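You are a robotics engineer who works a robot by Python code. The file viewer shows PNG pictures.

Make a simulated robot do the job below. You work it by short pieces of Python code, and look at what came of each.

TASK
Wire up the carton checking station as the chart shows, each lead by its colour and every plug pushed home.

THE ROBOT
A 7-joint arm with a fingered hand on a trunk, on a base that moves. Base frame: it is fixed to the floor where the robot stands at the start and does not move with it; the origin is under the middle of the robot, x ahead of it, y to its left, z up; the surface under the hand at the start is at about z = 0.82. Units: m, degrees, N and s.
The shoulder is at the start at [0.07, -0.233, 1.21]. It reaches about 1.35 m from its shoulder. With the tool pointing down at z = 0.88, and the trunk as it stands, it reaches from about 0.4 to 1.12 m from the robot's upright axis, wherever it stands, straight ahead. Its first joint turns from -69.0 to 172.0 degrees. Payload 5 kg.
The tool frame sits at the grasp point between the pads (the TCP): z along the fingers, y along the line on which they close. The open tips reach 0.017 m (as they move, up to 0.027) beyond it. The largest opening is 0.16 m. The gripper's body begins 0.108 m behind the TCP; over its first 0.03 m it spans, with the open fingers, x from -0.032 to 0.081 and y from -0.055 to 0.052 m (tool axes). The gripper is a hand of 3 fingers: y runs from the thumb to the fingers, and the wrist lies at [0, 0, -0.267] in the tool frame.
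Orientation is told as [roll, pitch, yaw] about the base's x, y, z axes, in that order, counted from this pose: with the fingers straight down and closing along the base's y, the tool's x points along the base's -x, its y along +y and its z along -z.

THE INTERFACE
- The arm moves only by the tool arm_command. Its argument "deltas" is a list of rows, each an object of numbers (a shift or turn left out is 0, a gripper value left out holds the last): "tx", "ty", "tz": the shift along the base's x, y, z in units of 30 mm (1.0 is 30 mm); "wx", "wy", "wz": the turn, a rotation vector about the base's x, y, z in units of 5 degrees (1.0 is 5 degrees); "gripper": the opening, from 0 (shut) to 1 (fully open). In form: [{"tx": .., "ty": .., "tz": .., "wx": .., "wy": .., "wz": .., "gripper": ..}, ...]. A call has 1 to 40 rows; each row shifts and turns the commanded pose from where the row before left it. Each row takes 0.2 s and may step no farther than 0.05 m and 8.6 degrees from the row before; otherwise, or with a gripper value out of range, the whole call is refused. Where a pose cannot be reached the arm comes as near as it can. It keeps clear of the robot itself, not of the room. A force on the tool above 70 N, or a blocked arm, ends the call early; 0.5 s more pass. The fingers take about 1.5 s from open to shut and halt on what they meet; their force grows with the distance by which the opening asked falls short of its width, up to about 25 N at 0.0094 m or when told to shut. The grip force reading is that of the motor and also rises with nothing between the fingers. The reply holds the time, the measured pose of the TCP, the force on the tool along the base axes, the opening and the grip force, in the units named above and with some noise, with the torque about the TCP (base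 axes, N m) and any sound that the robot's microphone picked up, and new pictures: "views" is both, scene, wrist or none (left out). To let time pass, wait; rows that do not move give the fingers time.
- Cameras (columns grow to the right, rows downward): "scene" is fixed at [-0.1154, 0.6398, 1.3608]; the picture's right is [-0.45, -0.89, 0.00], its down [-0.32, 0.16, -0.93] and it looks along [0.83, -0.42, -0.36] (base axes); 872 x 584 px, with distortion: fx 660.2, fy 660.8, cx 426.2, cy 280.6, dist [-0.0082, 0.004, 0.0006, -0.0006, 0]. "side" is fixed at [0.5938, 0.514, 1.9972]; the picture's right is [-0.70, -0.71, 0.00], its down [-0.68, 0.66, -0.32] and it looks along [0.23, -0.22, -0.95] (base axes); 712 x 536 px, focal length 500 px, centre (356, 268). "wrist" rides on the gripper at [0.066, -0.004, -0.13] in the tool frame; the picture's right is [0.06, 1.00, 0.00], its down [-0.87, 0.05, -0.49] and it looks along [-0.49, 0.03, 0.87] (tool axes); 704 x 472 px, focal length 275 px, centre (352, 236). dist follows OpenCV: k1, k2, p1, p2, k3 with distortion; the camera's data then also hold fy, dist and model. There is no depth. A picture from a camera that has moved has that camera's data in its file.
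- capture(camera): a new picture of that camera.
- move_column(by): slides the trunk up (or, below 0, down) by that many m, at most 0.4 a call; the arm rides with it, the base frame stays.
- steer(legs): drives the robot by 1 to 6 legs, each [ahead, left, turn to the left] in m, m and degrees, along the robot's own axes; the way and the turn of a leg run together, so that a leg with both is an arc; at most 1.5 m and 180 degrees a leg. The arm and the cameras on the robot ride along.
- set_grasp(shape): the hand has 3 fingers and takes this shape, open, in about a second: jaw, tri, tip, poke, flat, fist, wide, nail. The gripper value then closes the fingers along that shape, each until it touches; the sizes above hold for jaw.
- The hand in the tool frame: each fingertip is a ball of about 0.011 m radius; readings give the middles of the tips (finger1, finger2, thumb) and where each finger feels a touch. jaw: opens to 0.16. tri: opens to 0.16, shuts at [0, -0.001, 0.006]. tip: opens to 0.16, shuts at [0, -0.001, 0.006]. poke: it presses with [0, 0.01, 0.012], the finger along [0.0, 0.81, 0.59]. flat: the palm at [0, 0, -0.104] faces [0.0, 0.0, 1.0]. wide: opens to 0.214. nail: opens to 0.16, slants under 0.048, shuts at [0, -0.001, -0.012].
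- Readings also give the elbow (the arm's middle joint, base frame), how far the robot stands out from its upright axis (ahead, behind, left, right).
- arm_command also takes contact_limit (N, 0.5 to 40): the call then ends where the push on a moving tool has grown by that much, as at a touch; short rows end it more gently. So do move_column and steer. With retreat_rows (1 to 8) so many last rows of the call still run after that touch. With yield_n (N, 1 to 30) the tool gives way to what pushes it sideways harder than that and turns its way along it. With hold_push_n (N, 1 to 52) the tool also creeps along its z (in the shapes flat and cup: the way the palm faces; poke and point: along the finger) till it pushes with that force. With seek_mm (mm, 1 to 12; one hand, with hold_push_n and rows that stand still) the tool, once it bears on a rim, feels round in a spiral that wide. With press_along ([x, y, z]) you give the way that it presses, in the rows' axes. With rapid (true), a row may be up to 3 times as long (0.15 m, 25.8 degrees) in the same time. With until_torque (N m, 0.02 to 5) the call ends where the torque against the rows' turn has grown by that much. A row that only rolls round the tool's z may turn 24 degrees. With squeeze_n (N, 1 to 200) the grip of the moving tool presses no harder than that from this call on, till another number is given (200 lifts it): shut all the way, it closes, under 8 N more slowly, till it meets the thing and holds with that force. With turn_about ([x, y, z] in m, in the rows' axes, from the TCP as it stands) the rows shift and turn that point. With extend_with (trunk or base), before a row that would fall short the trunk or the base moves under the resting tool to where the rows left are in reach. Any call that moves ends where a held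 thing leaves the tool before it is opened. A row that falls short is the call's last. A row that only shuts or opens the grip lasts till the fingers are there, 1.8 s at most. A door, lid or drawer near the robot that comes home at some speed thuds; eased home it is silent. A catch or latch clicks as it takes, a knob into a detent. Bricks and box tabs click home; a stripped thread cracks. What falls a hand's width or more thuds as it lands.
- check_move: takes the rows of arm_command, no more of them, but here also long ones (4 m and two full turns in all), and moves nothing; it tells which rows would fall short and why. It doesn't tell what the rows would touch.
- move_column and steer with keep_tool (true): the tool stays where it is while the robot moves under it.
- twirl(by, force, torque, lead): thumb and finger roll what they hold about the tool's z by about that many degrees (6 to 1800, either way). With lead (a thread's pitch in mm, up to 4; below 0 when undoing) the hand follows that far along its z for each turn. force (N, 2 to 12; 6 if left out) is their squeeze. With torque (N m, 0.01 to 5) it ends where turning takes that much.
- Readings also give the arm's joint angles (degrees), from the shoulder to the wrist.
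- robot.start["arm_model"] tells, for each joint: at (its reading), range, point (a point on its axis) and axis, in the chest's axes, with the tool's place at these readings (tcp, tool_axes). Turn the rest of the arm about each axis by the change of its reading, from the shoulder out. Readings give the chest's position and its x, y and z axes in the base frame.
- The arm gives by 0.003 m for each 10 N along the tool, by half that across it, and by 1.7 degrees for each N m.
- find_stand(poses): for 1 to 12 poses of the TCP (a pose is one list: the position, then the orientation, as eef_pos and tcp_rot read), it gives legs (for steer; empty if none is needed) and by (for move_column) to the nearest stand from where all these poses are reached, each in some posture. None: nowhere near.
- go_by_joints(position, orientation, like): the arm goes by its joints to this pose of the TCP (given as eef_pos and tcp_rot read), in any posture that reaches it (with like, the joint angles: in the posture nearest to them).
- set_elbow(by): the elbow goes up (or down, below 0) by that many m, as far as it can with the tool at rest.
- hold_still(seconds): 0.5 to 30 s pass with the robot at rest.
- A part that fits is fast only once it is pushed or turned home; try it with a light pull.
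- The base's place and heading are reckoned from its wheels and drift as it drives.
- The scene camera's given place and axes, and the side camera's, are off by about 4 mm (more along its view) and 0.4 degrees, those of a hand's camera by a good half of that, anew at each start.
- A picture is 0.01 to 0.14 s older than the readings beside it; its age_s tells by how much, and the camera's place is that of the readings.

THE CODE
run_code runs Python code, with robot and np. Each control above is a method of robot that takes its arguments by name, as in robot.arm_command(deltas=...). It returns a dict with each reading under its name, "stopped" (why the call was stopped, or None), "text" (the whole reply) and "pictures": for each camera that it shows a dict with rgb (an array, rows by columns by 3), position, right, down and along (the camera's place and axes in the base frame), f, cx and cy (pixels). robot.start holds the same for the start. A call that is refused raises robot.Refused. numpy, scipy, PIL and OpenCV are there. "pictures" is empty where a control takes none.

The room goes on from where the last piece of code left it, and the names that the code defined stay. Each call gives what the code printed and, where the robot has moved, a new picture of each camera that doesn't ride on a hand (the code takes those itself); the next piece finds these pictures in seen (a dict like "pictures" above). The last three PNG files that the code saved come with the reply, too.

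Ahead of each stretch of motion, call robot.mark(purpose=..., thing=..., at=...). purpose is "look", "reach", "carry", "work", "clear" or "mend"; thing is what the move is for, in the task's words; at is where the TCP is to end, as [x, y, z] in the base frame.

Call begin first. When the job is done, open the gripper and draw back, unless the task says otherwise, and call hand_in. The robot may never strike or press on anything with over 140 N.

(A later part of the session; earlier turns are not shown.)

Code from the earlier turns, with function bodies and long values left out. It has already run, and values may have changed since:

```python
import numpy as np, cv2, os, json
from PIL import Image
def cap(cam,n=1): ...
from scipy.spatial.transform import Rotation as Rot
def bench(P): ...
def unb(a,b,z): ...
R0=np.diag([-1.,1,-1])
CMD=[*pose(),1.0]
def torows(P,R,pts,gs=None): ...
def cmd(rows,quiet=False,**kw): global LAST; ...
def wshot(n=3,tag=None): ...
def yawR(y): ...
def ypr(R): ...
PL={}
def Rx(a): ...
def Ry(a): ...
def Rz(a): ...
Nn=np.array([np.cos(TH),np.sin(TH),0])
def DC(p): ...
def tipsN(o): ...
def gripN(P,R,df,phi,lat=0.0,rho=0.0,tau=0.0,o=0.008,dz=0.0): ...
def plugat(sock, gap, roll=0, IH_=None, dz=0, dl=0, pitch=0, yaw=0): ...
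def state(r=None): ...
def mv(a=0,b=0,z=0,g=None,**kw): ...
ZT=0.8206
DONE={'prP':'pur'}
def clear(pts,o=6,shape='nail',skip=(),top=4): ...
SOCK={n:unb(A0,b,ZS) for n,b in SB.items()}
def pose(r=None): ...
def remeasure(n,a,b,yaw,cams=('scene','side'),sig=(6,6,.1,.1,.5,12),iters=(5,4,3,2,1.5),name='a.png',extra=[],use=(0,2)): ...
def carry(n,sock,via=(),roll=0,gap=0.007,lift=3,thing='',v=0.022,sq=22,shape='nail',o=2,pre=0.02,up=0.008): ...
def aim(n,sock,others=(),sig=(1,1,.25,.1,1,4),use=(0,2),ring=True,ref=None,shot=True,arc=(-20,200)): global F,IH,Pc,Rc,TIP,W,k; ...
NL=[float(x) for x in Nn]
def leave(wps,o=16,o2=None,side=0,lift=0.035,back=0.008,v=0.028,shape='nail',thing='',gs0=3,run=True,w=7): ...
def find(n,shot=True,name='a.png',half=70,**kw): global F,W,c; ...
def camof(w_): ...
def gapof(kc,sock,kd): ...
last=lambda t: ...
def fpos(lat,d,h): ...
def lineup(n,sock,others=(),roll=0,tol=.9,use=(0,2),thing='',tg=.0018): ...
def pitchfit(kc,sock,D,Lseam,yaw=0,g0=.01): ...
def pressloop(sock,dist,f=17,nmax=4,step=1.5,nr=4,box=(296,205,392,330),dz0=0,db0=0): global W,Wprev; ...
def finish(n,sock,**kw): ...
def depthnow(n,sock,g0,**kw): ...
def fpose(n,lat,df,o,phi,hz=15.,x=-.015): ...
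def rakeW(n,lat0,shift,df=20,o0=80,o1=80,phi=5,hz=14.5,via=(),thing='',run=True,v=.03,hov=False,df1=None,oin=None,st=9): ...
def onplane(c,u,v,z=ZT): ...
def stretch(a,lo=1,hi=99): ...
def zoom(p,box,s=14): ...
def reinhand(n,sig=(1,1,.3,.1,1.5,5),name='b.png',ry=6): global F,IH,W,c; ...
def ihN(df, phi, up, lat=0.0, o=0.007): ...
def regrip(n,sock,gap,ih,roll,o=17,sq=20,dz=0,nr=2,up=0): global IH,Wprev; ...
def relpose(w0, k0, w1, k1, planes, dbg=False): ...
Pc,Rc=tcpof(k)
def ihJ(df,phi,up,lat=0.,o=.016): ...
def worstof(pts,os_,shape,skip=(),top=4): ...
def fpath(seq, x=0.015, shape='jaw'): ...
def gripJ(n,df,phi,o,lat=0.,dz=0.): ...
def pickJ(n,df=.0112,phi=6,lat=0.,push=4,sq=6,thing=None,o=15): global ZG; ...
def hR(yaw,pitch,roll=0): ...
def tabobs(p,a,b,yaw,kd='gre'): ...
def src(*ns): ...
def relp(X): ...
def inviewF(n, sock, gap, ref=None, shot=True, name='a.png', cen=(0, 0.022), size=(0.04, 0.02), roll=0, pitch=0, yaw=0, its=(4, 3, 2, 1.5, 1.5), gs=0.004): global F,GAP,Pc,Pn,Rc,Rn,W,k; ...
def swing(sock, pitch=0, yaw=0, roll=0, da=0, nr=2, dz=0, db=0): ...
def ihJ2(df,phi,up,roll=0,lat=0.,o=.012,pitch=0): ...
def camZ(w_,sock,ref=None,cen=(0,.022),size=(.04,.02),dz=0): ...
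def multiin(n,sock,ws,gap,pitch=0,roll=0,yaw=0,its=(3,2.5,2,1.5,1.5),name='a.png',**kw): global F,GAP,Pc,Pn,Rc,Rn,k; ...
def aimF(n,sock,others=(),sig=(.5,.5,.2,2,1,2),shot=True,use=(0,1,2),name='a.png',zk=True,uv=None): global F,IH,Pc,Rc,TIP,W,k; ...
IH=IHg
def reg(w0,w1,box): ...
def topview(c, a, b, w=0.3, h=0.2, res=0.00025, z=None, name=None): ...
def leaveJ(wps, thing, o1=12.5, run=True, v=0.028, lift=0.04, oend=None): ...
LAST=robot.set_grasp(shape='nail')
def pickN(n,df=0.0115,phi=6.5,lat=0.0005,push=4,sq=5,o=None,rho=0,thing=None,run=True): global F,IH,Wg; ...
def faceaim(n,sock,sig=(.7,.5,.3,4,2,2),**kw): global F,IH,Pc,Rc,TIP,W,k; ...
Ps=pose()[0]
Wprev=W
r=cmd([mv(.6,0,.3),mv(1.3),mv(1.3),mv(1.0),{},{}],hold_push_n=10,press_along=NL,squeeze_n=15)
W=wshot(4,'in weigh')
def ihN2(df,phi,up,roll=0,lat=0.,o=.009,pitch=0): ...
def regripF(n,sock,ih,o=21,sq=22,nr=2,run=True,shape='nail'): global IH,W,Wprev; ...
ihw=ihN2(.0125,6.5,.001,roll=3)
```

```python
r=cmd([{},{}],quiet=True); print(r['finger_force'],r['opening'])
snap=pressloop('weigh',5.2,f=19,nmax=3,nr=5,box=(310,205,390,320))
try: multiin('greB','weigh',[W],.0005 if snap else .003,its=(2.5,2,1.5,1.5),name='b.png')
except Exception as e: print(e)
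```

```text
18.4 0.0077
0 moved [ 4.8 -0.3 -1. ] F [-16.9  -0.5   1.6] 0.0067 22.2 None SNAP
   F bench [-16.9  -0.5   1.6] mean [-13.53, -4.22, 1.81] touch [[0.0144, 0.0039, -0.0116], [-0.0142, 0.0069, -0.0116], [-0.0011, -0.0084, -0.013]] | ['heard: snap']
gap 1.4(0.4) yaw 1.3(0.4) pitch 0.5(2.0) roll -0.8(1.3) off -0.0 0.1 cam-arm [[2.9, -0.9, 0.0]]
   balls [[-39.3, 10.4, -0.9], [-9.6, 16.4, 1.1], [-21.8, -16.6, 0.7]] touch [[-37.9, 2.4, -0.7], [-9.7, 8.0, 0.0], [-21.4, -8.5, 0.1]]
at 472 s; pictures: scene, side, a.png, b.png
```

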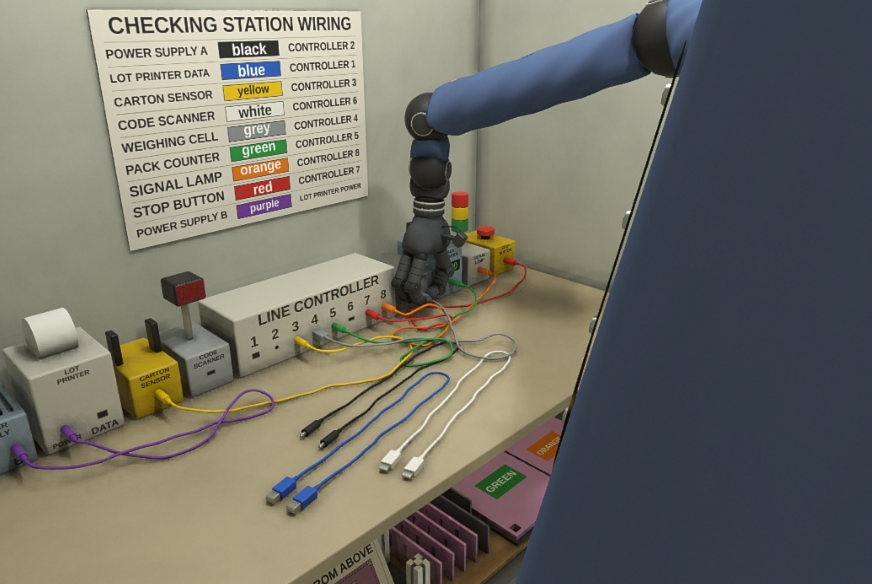

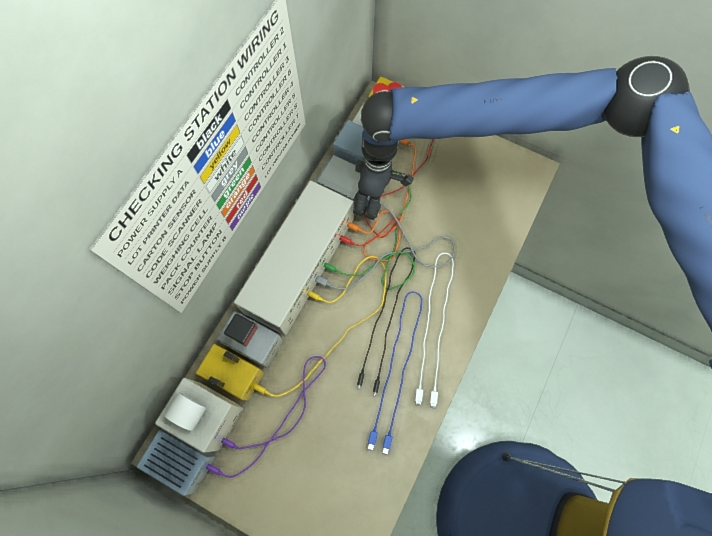

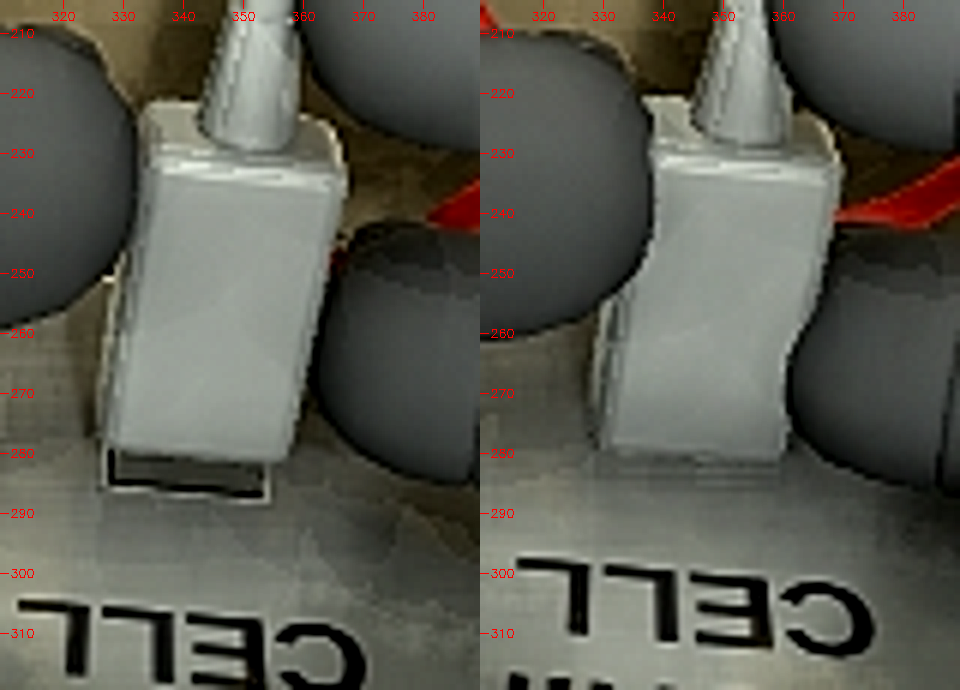

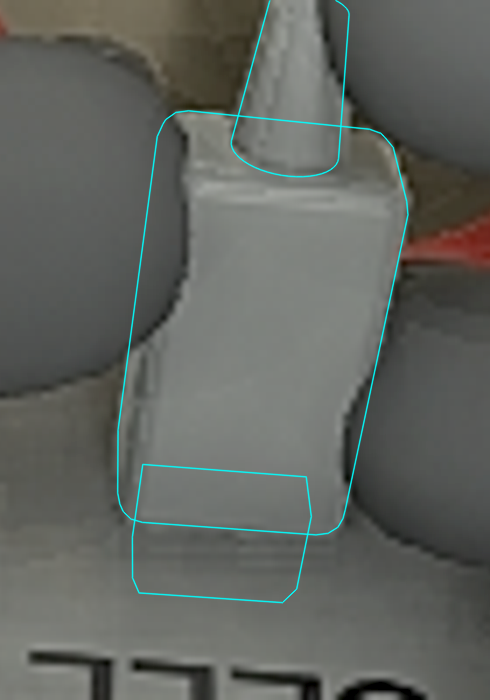

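```python
DONE['weigh']='gre'
ps=cap('side',8); pc=cap('scene',8)
topview(DC(ps),.80,-.05,.4,.3,.0003,name='a.png')
Image.fromarray(pc['rgb'][290:410,340:540]).resize((1400,840),Image.LANCZOS).save('b.png')
topview(DC(ps),.77,.2,.9,.46,.00065,name='c.png')
```

```text
at 472 s; pictures: a.png, b.png, c.png
```

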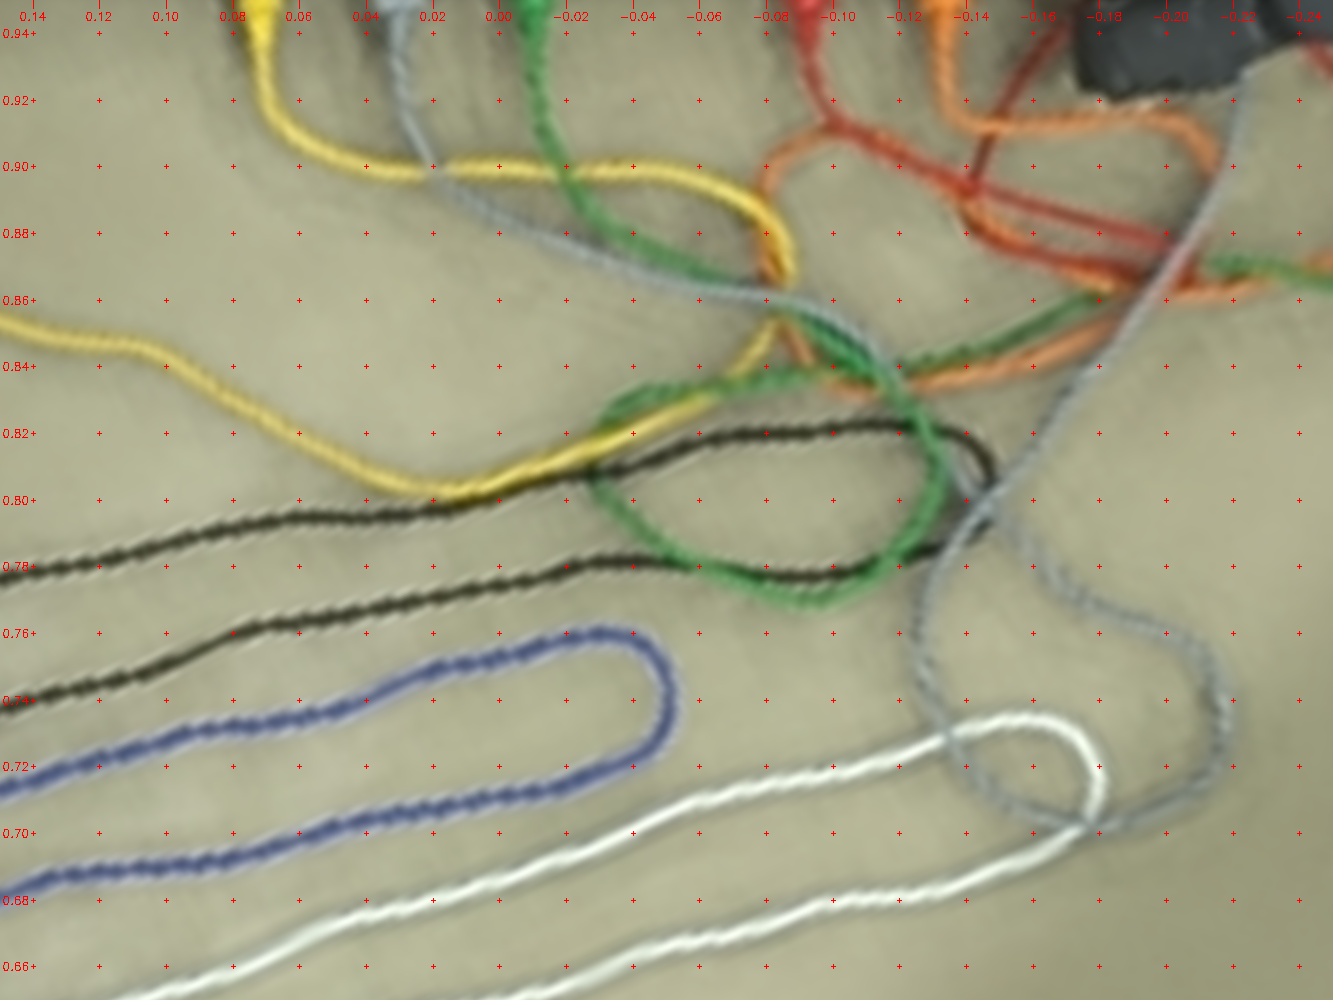

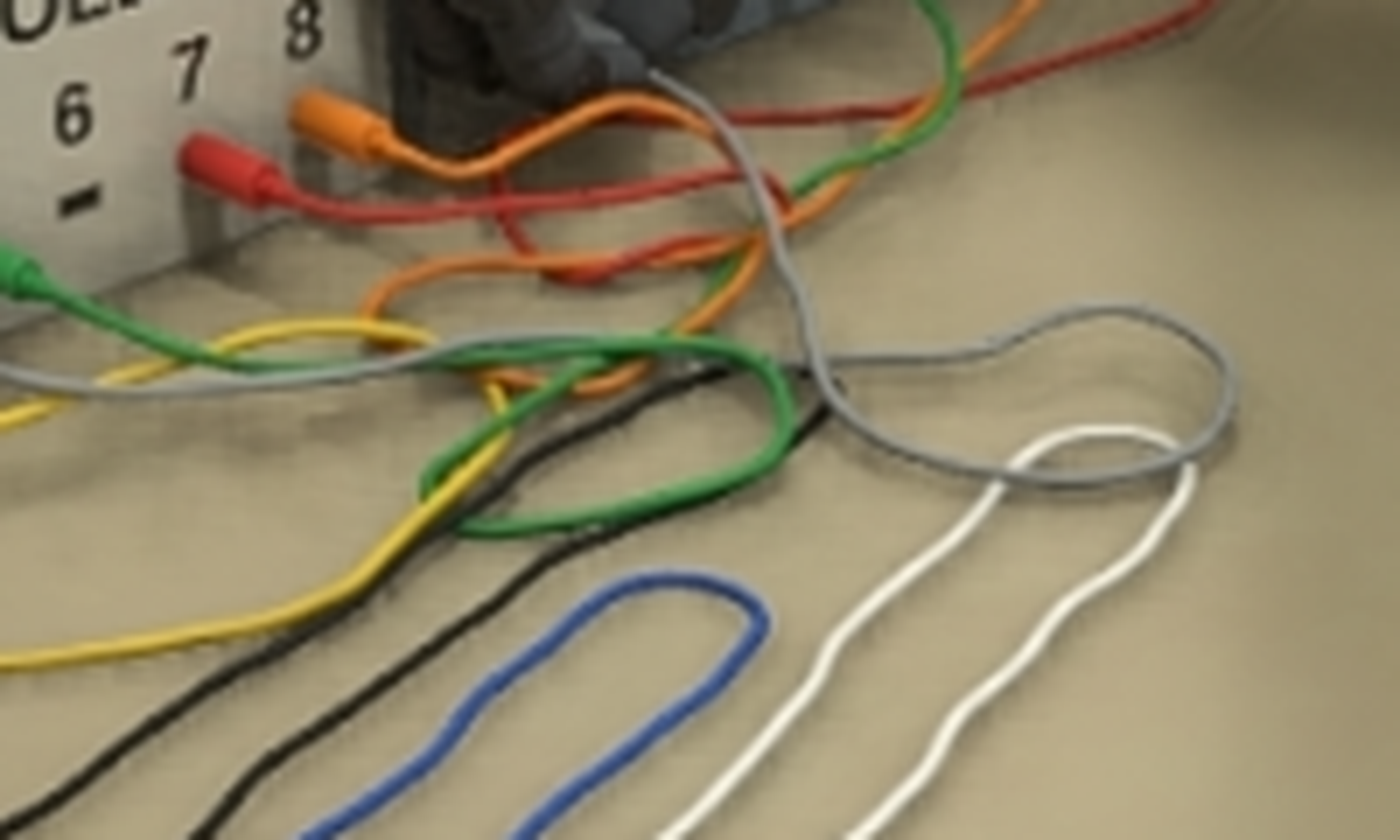

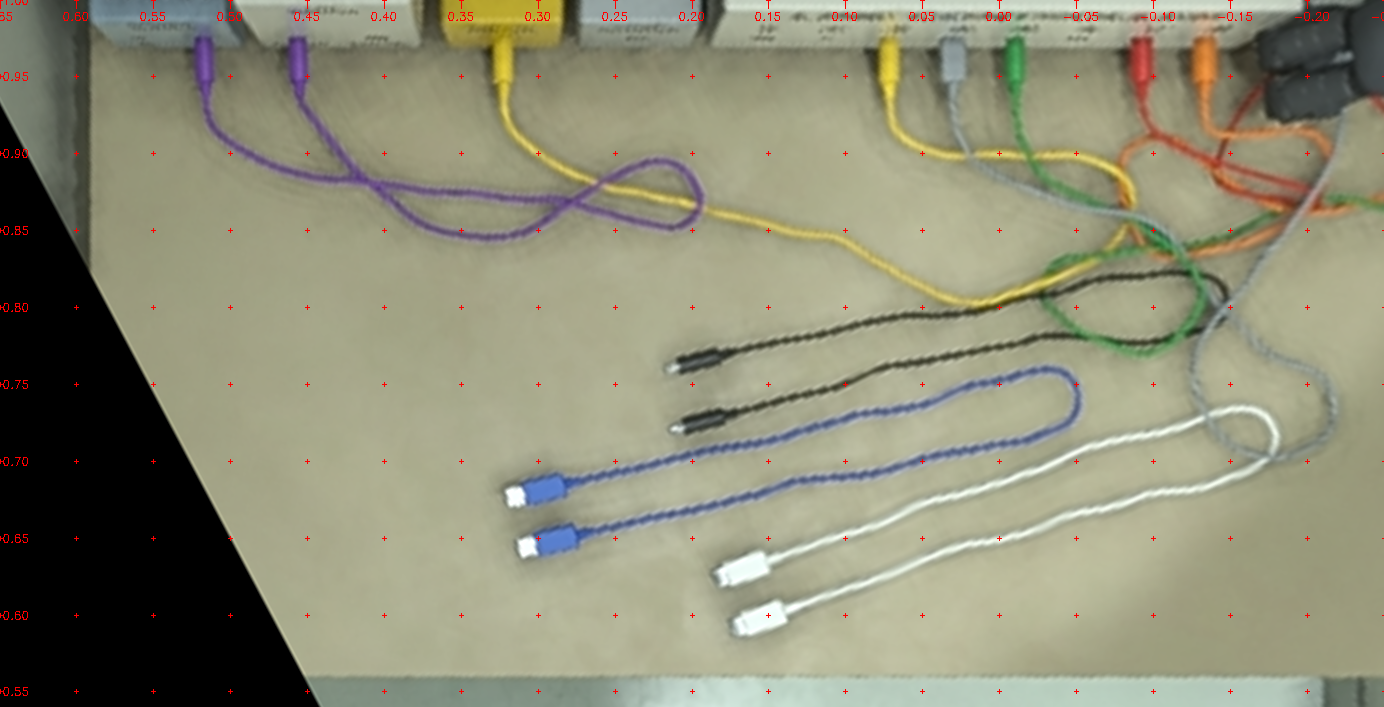

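```python
for n in('blaA','blaB'): remeasure(n,*bench(PL[n][0])[:2],ypr(PL[n][1])[0],name='a.png' if n=='blaA' else 'b.png')
P0,Rh=fpose('blaA',20,12,54,5,14.5); print(bench(P0),clear([(P0,Rh)],o=54,top=6))
P,R=pose(); Rm=Rot.from_matrix([R,Rh]).mean([.7,.3]).as_matrix()
r=leave([(unb(.88,-.12,.915),Rm),(P0+[0,0,.04],Rh)],o=21,o2=54,lift=.045,back=.003,thing='black plug',v=.032)
find('blaA',half=50,rx=8,ry=8,name='a.png'); find('blaB',shot=False,half=50,rx=8,ry=8,name=None)
Image.fromarray(np.asarray(W['rgb']).astype(np.uint8)).resize((1408,944),Image.LANCZOS).save('b.png')
```

```text
blaA [0.7616 0.2092 0.8265] [104.4   0.    0. ] [39, 29] 0.11
blaB [0.7226 0.2063 0.8265] [ 1.042e+02  1.000e-01 -0.000e+00] [39, 29] 0.12
[0.7860384  0.19110537 0.82903333] {'blaB': (1.1, 'f2.0.33'), 'table': (4.0, 'f1.0.00'), 'blaA': (5.4, 'f2.0.00'), 'whiA': (77.1, 'f2.1.33'), 'bluA': (84.8, 'f2.0.67'), 'bluB': (95.7, 'f2.1.00')}
19 rows {'count': (16.1, 'th.1.83', 2), 'weigh': (17.0, 'f2.0.00', 2), 'ctl': (20.0, 'f2.0.67', 2), '@weigh': (32.5, 'th.0.00', 2), 'blaB': (35.6, 'f2.0.00', 18)}
   F bench [ 0.2 -1.6 -0.1] mean None touch None | []
t 478.0 pos [0.6941, 0.4222, 0.8695] rot [0.0, -0.2, 127.1] F [0.1, 0.4, 0.0] open 0.053 grip 0.0 stop None
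   err mm [6.8 1.9 0.5] deg [ 0.2  0.1 -0.1] q [101.0, 40.8, -117.7, 113.2, -68.1, -0.5, -30.6] elb [ 0.67 -0.18  1.39]
blaA [0.7598 0.2106 0.8265] ypr [104.8  -0.    0. ] med 0.27 [115] tips [[-43.0, 13.6, 50.1], [-13.4, 15.4, 49.1], [-21.6, -62.5, 50.9]]
blaB [0.7236 0.2105 0.8265] ypr [112.6   0.    0. ] med 0.36 [13] tips [[-54.7, -14.2, 50.0], [-25.0, -16.4, 49.1], [-43.7, -92.5, 50.9]]
at 478 s; pictures: scene, side, a.png, b.png
```

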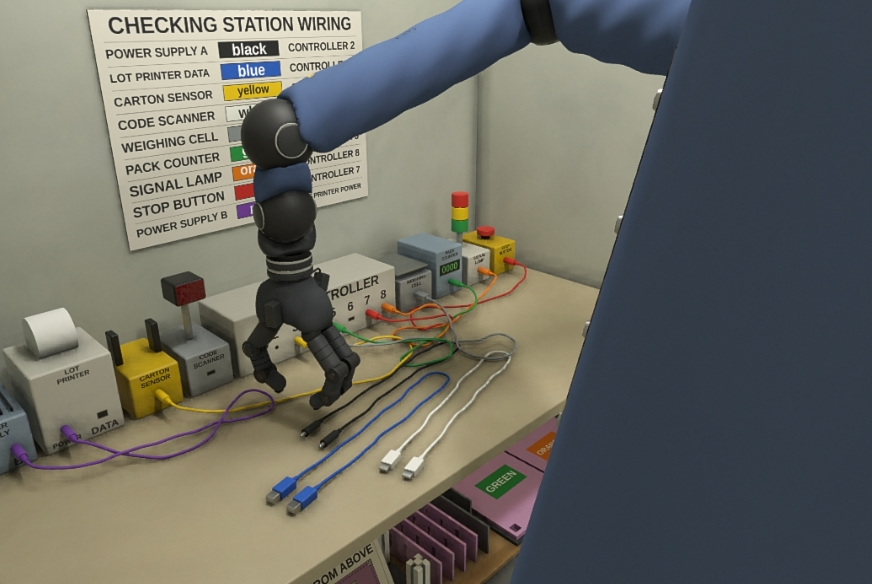

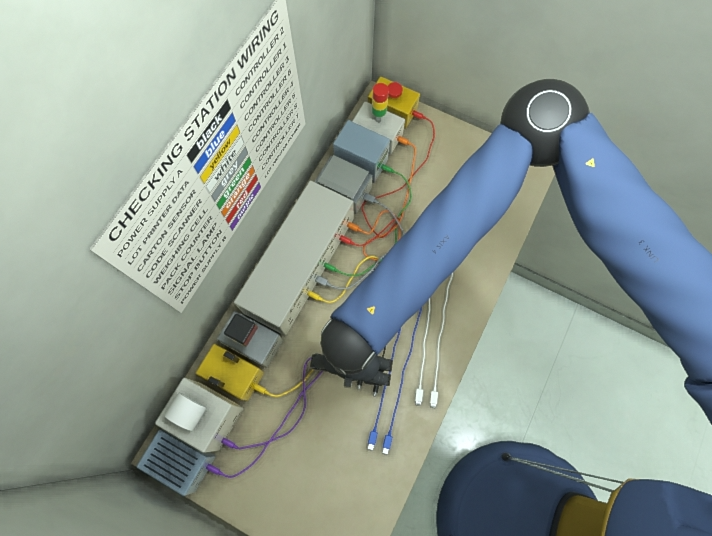

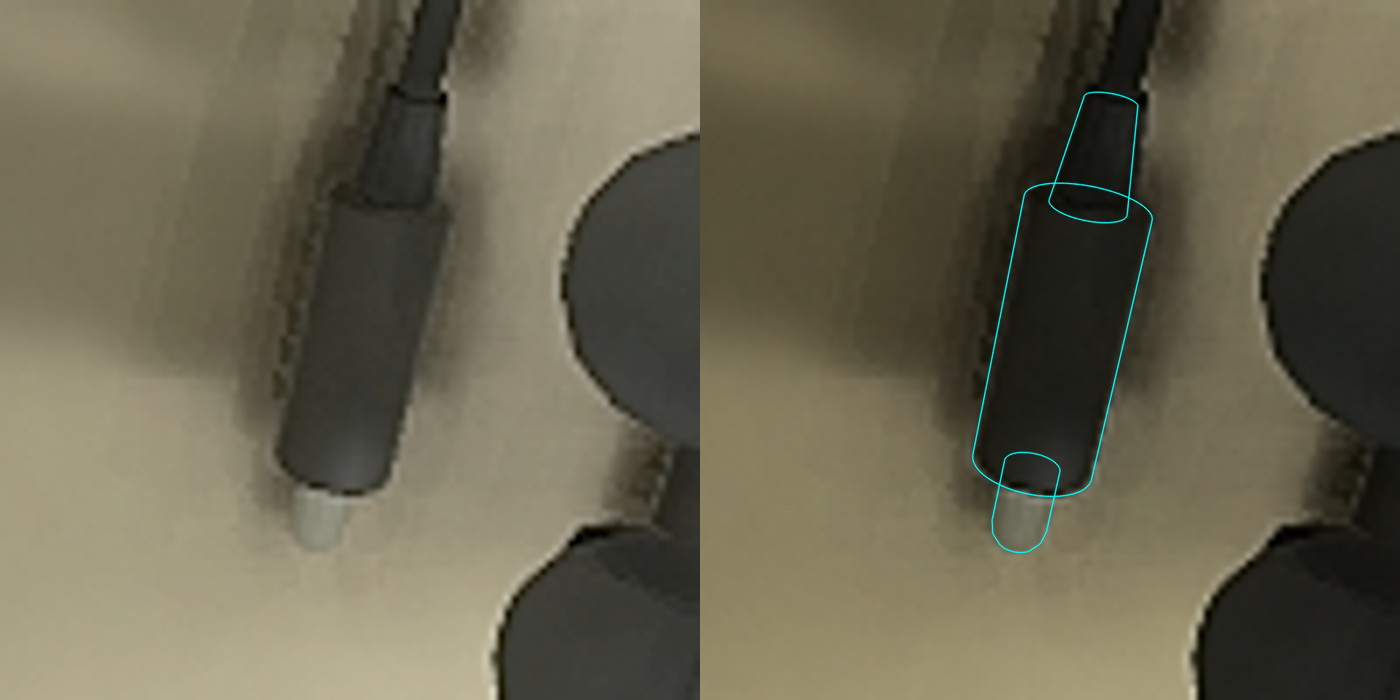

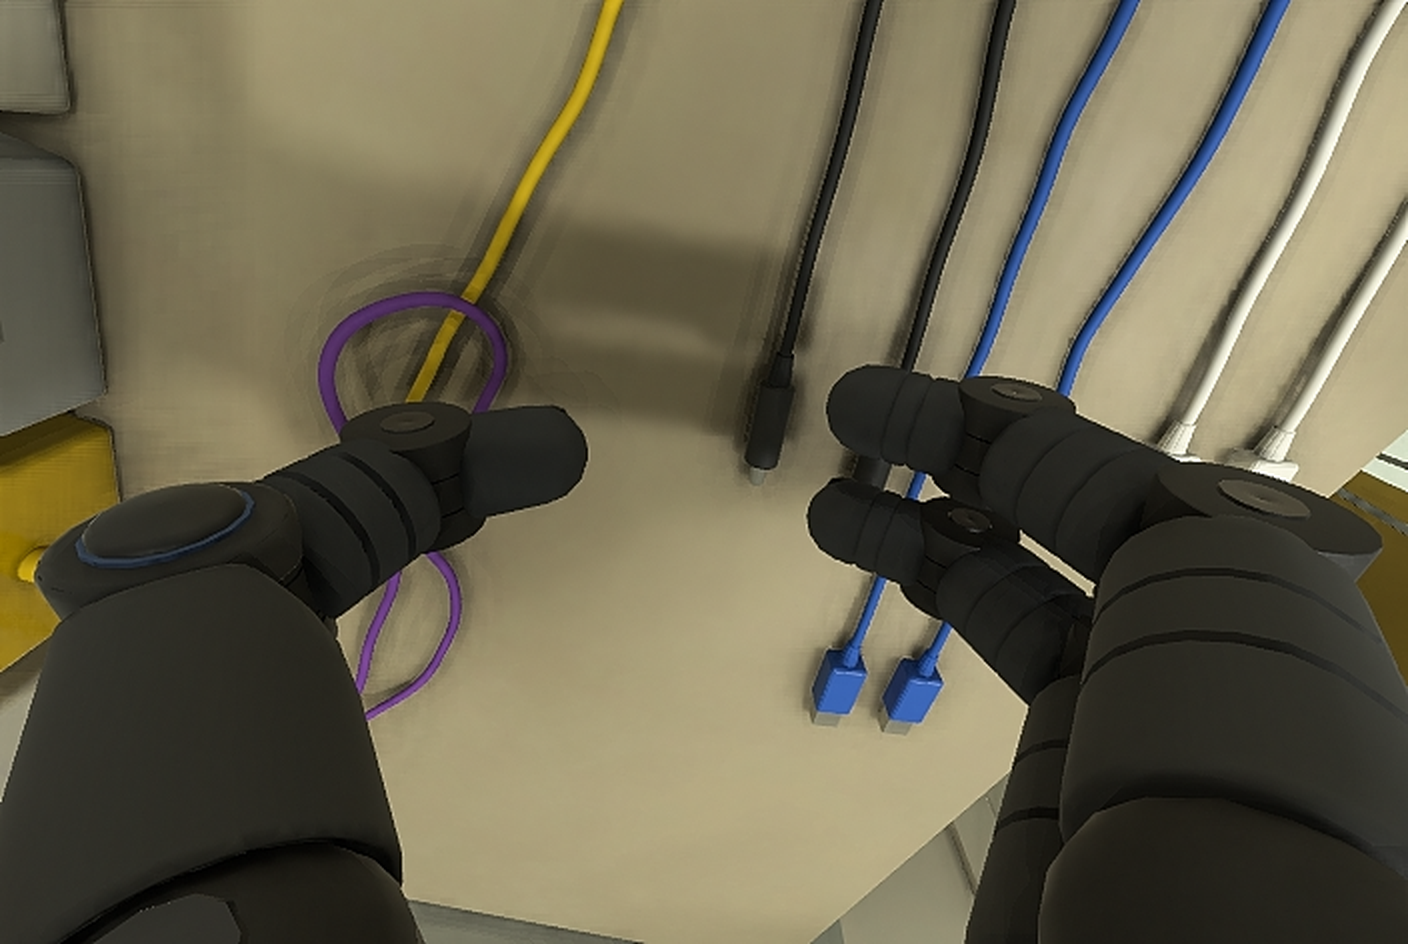

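```python
PL['blaB']=(unb(.7212,.2077,ZT+.0059),yawR(104.2))
rakeW('blaA',19,26,df=14,o0=54,o1=22,phi=5,hz=14.8,run=False)
Pp,Rp=PL['blaA']; Pg,Rg=gripN(Pp+Rp@np.array([0,-.026,0]),Rp,.0115,7); print(clear([(Pg,Rg)],o=21,skip=['blaA']))
rakeW('blaA',19,26,df=14,o0=54,o1=22,phi=5,hz=14.8,thing='black plug',st=8)
find('blaA',half=60,rx=8,ry=10); print(LAST['fingertips'])
```

```text
4 5 down {'blaB': (1.9, 'f2.0.33', 3), 'blaA': (4.6, 'f2.0.00', 3), 'whiA': (77.0, 'f2.1.17', 3), 'bluA': (85.2, 'f2.0.67', 3)} rake {'blaB': (3.3, 'f2.0.50', 4), 'whiA': (79.2, 'f2.1.33', 4), 'bluA': (85.7, 'f2.0.83', 4), 'scan': (91.4, 'th.2.00', 8)}
{'table': (-1.1, 'f1.0.00'), 'blaB': (4.5, 'f2.1.00'), 'whiA': (84.4, 'f2.2.00'), 'bluA': (87.5, 'f2.1.00')}
4 5 down {'blaB': (1.9, 'f2.0.33', 3), 'blaA': (4.6, 'f2.0.00', 3), 'whiA': (77.0, 'f2.1.17', 3), 'bluA': (85.2, 'f2.0.67', 3)} rake {'blaB': (3.3, 'f2.0.50', 4), 'whiA': (79.2, 'f2.1.33', 4), 'bluA': (85.7, 'f2.0.83', 4), 'scan': (91.4, 'th.2.00', 8)}
down [ 0.5 -0.2 -0.5] None
t 480.6 pos [0.7036, 0.4243, 0.8246] rot [0.0, -0.1, 127.6] F [0.7, -0.5, 0.4] open 0.0291 grip 0.1 stop None
   err mm [-2.3 -1.3  1. ] deg [ 0.1  0.1 -0. ] q [97.4, 39.7, -119.0, 109.8, -65.3, -2.8, -33.4] elb [ 0.68 -0.18  1.37]
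   F bench [ 0.5 -0.7  0.4] mean None touch None | []
blaA [0.7836 0.2159 0.8265] ypr [ 1.008e+02 -1.000e-01  0.000e+00] med 0.36 [126] tips [[-44.0, 7.9, 9.2], [-15.8, 19.6, 8.6], [-21.8, -35.5, 11.0]]
[[0.0151, 0.0211, -0.0115], [-0.0146, 0.0283, -0.0109], [0.0, -0.0252, -0.0133]]
at 481 s; pictures: scene, side, a.png
```

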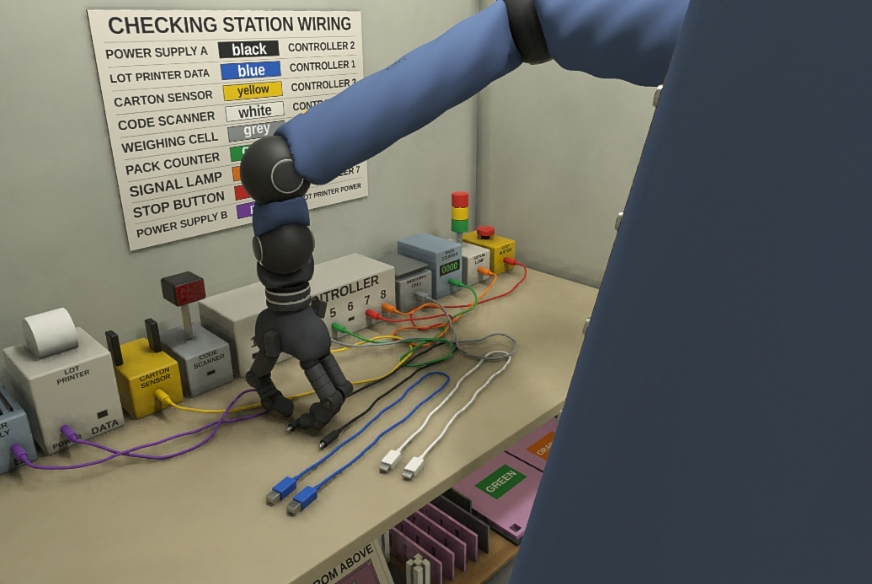

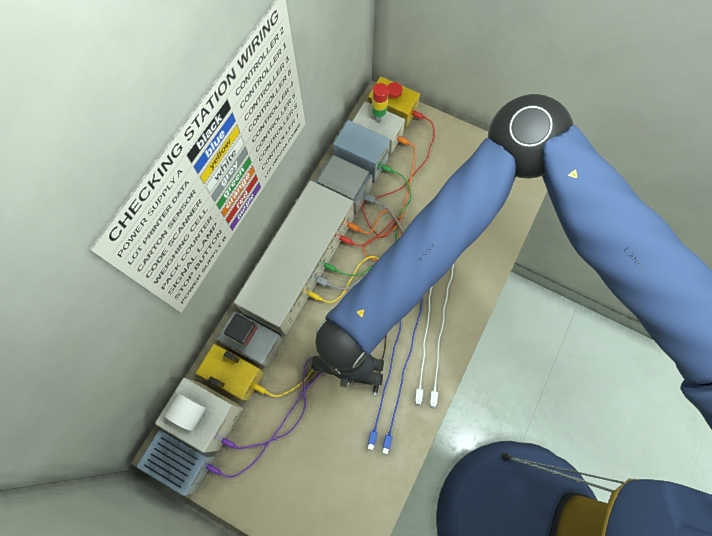

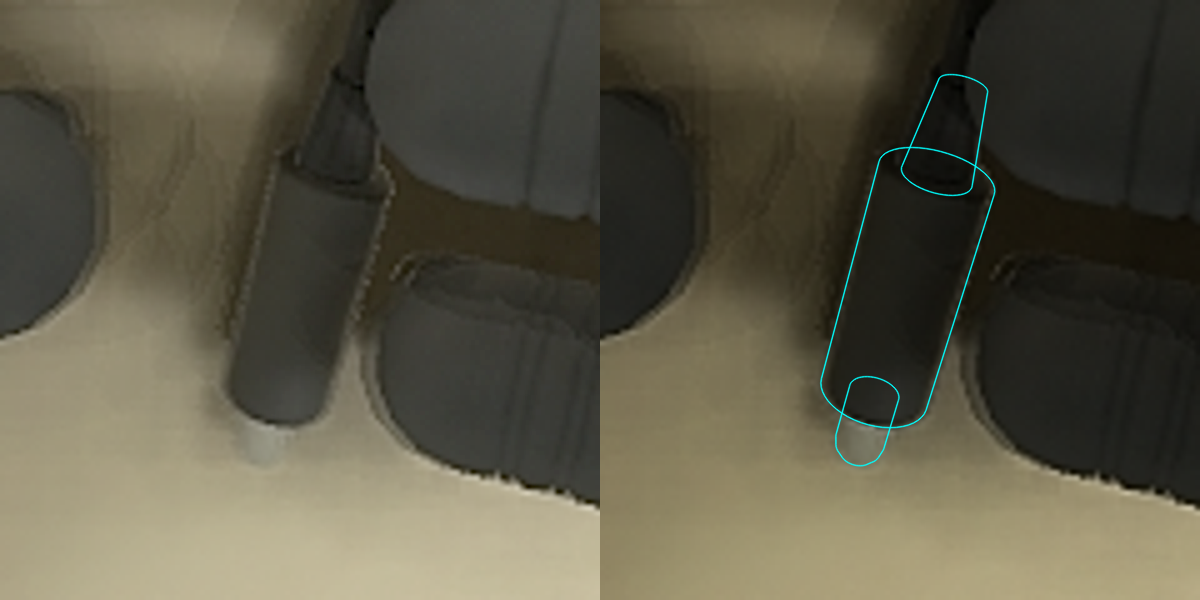

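```python
find('blaA',half=60,rx=5,ry=6)
Pg,Rg=gripN(*PL['blaA'],.0115,6.5,lat=.0005); print(clear([(Pg,Rg)],o=19))
pickN('blaA',df=.0115,phi=6.5,sq=6,o=18.5,thing='black plug')
for ro in(0,-8,-12,-15,-18): print(ro,clear([plugat('c2',.005,roll=ro)],o=4),clear([plugat('c2',.005,roll=ro)],o=15,top=2))
```

```text
blaA [0.7872 0.2161 0.8265] ypr [100.8  -0.    0. ] med 0.33 [137] tips [[-43.6, 11.5, 9.2], [-15.4, 23.3, 8.7], [-21.4, -31.8, 11.0]]
{'table': (-1.1, 'f1.0.00'), 'blaA': (5.1, 'th.0.00'), 'blaB': (5.5, 'f2.1.00'), 'whiA': (85.1, 'f2.2.00')}
[[0.0149, 0.0202, -0.0122], [-0.0145, 0.0198, -0.011], [0.0006, -0.0212, -0.0133]]
down [0.6977, 0.4222, 0.8179] [-0.1, -0.3, 2.5] [None, [-0.0144, 0.0205, -0.0019], [-0.0002, -0.0209, -0.0015]]
t 484.0 pos [0.6977, 0.4221, 0.8177] rot [0.0, 0.1, 125.3] F [0.8, 0.2, 3.1] open 0.0055 grip 6.3 stop None
   err mm [-0.5 -0.2 -1.5] deg [-0.1 -0.1  0.2] q [96.8, 39.8, -118.9, 110.3, -65.4, -3.7, -30.6] elb [ 0.68 -0.18  1.36]
   F bench [ 0.8 -0.1  3.1] mean [-0.6, -0.41, 3.9] touch [[0.0137, 0.0063, -0.0065], [-0.0151, 0.0083, -0.0055], [-0.0006, -0.0068, -0.0101]] | []
[[0.0156, 0.0121, -0.0116], [-0.0147, 0.0125, -0.0116], [-0.0006, -0.015, -0.0142]]
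blaA ypr [ 1.024e+02 -1.000e-01 -0.000e+00] med 0.21 [70] tips [[-41.3, 11.0, 3.8], [-11.2, 14.1, 3.7], [-22.8, -14.5, 6.3]]
in hand [-24.6  -2.5  -7.9] [-5.1 -0.1  0.1]
0 {'@c3': (-4.3, 'th.1.00'), 'ctl': (5.4, 'f2.0.00'), 'scan': (16.0, 'f2.2.00'), '@c4': (20.3, 'th.1.33')} {'@c3': (-6.0, 'th.0.67'), 'ctl': (5.9, 'f2.2.50')}
-8 {'@c3': (0.8, 'th.0.83'), 'ctl': (5.1, 'f2.2.67'), 'scan': (11.7, 'f2.2.00'), 'table': (22.0, 'f2.0.00')} {'@c3': (-0.9, 'th.0.67'), 'ctl': (5.2, 'f2.2.67')}
-12 {'@c3': (3.3, 'th.0.83'), 'ctl': (5.1, 'f2.2.67'), 'scan': (10.4, 'f2.2.00'), 'table': (20.9, 'f2.0.00')} {'@c3': (1.6, 'th.0.67'), 'ctl': (5.2, 'f2.2.67')}
-15 {'ctl': (4.7, 'f2.2.83'), '@c3': (5.1, 'th.0.83'), 'scan': (9.7, 'f2.2.00'), 'table': (20.1, 'f2.0.00')} {'@c3': (3.4, 'th.0.50'), 'ctl': (4.8, 'f2.2.83')}
-18 {'ctl': (4.4, 'f2.2.83'), '@c3': (6.8, 'th.0.67'), 'scan': (9.0, 'f2.2.17'), 'table': (19.0, 'f2.1.00')} {'ctl': (4.5, 'f2.2.83'), '@c3': (5.1, 'th.0.50')}
at 484 s; pictures: scene, side, a.png, b.png
```

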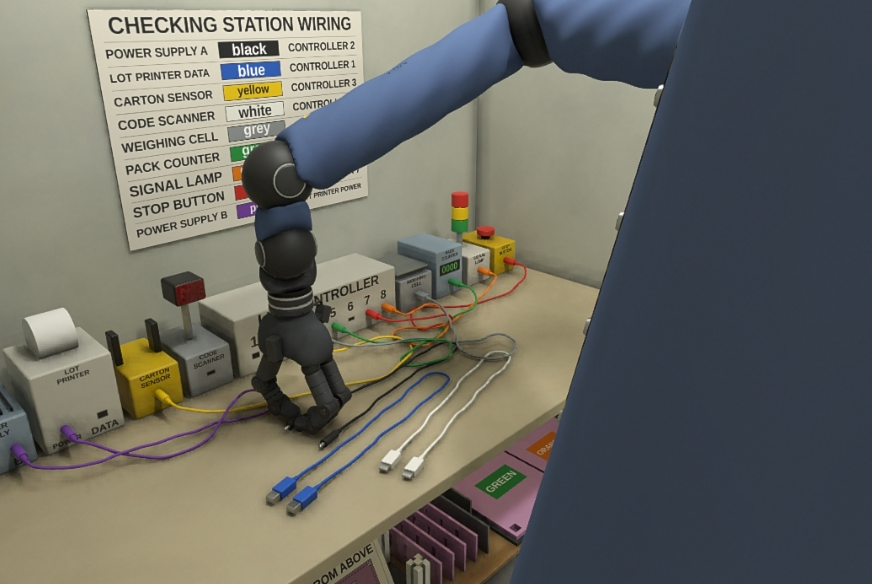

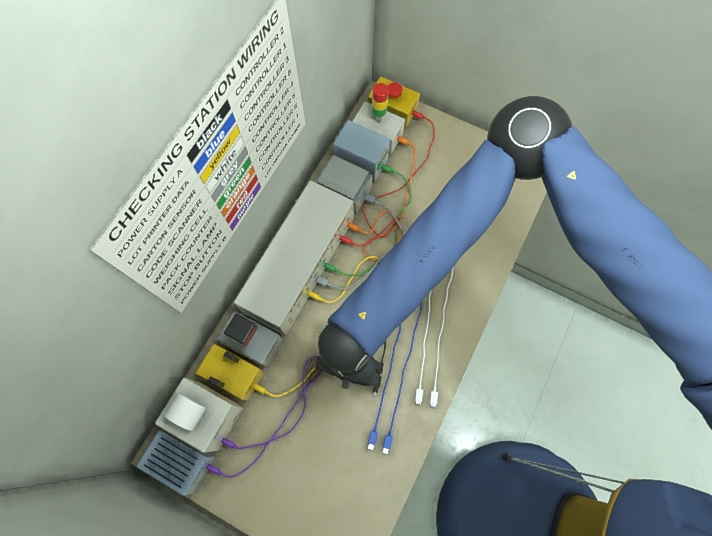

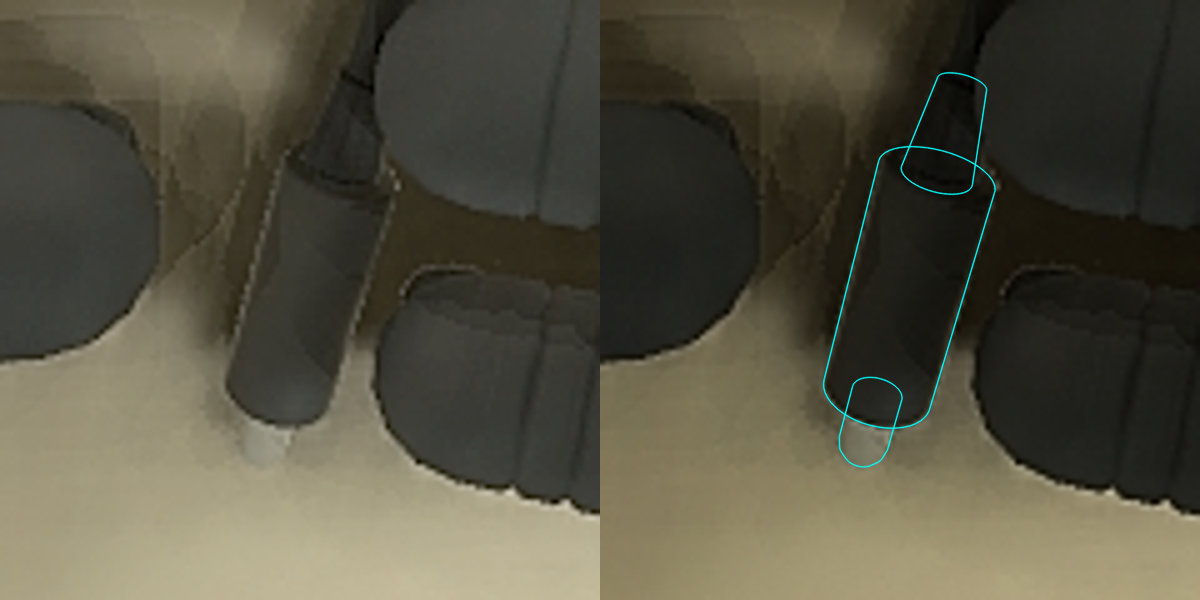

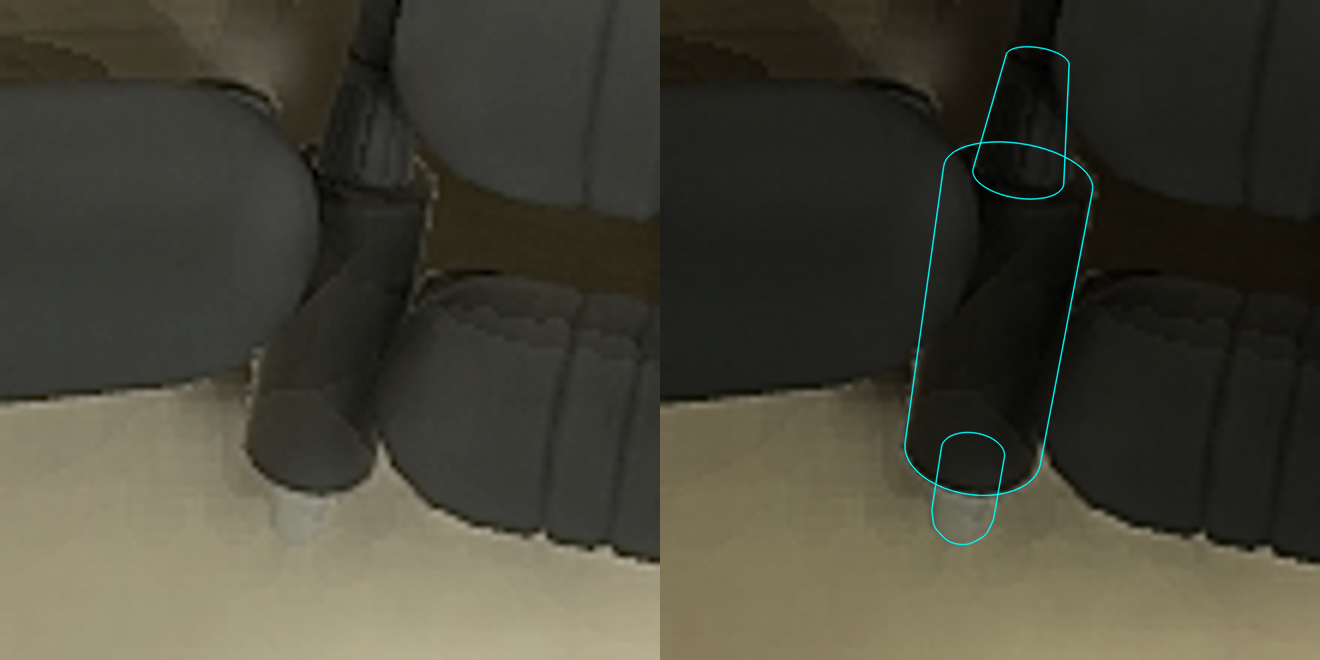

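```python
P,R=pose(); P1,R1=plugat('c2',.0095+.009,roll=-14)
via=[(unb(.83,.155,.872),Rot.from_matrix([R,R1]).mean([.55,.45]).as_matrix())]
r=carry('blaA','c2',via=via,roll=-14,gap=.009,thing='black plug to controller 2, to change to the narrow grip there',v=.024,sq=7,o=5,pre=.012,up=.015)
aim('blaA','c2'); print(bench(Pc-pose()[0])*1000)
Image.fromarray(np.asarray(W['rgb']).astype(np.uint8)).resize((1408,944),Image.LANCZOS).save('b.png')
```

```text
19 rows {'@c3': (7.6, 'th.0.83'), 'ctl': (18.2, 'f2.2.83'), 'scan': (22.4, 'f2.2.17'), 'blaB': (28.3, 'f2.1.00')} end {'@c3': (7.6, 'th.0.83'), 'ctl': (18.2, 'f2.2.83'), 'table': (20.3, 'f2.0.00'), 'scan': (22.4, 'f2.2.17')} home {'ctl': (0.1, 'f2.2.67'), '@c3': (4.4, 'th.0.83'), 'scan': (5.4, 'f2.2.00'), 'table': (20.3, 'f2.0.00')}
lift 0.0051 5.9 [[0.0125, 0.004, -0.0087], [-0.0133, 0.0045, -0.0098], [-0.0006, -0.0053, -0.0103]]
t 489.3 pos [0.8499, 0.3924, 0.8435] rot [-14.0, 1.5, 22.8] F [-0.1, 0.0, 0.7] open 0.0047 grip 7.1 stop None
   err mm [ 1.9  1.1 -0.3] deg [-0.1  0.1  0.1] q [101.2, 31.4, -125.5, 90.3, -73.5, 3.4, 60.2] elb [ 0.71 -0.1   1.4 ]
   F bench [-0.1  0.   0.7] mean None touch [[0.0125, 0.0042, -0.0082], [-0.0146, 0.0039, -0.0088], [-0.0006, -0.0068, -0.0104]] | []
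[[0.0156, 0.0121, -0.0116], [-0.0147, 0.0125, -0.0116], [-0.0006, -0.015, -0.0142]]
loc shift [ 1.06 -0.14  0.92] [ 0.01 -0.02 -0.  ] {'c2': [0.0, -0.0]}
in hand [-24.4  -2.9  -7.8] [-6.1  0.1  0.1] [0.22 0.12 0.23 0.1  0.93 0.32] tips [[-41.4, 10.7, 3.7], [-11.3, 14.3, 3.7], [-22.4, -14.5, 6.4]]
tip rel socket [-5.1 -0.6  0.2] ypr [ -0.9  -0.  -14. ]
[ 2.19923244 -1.24815004  0.45578754]
at 490 s; pictures: scene, side, a.png, b.png
```

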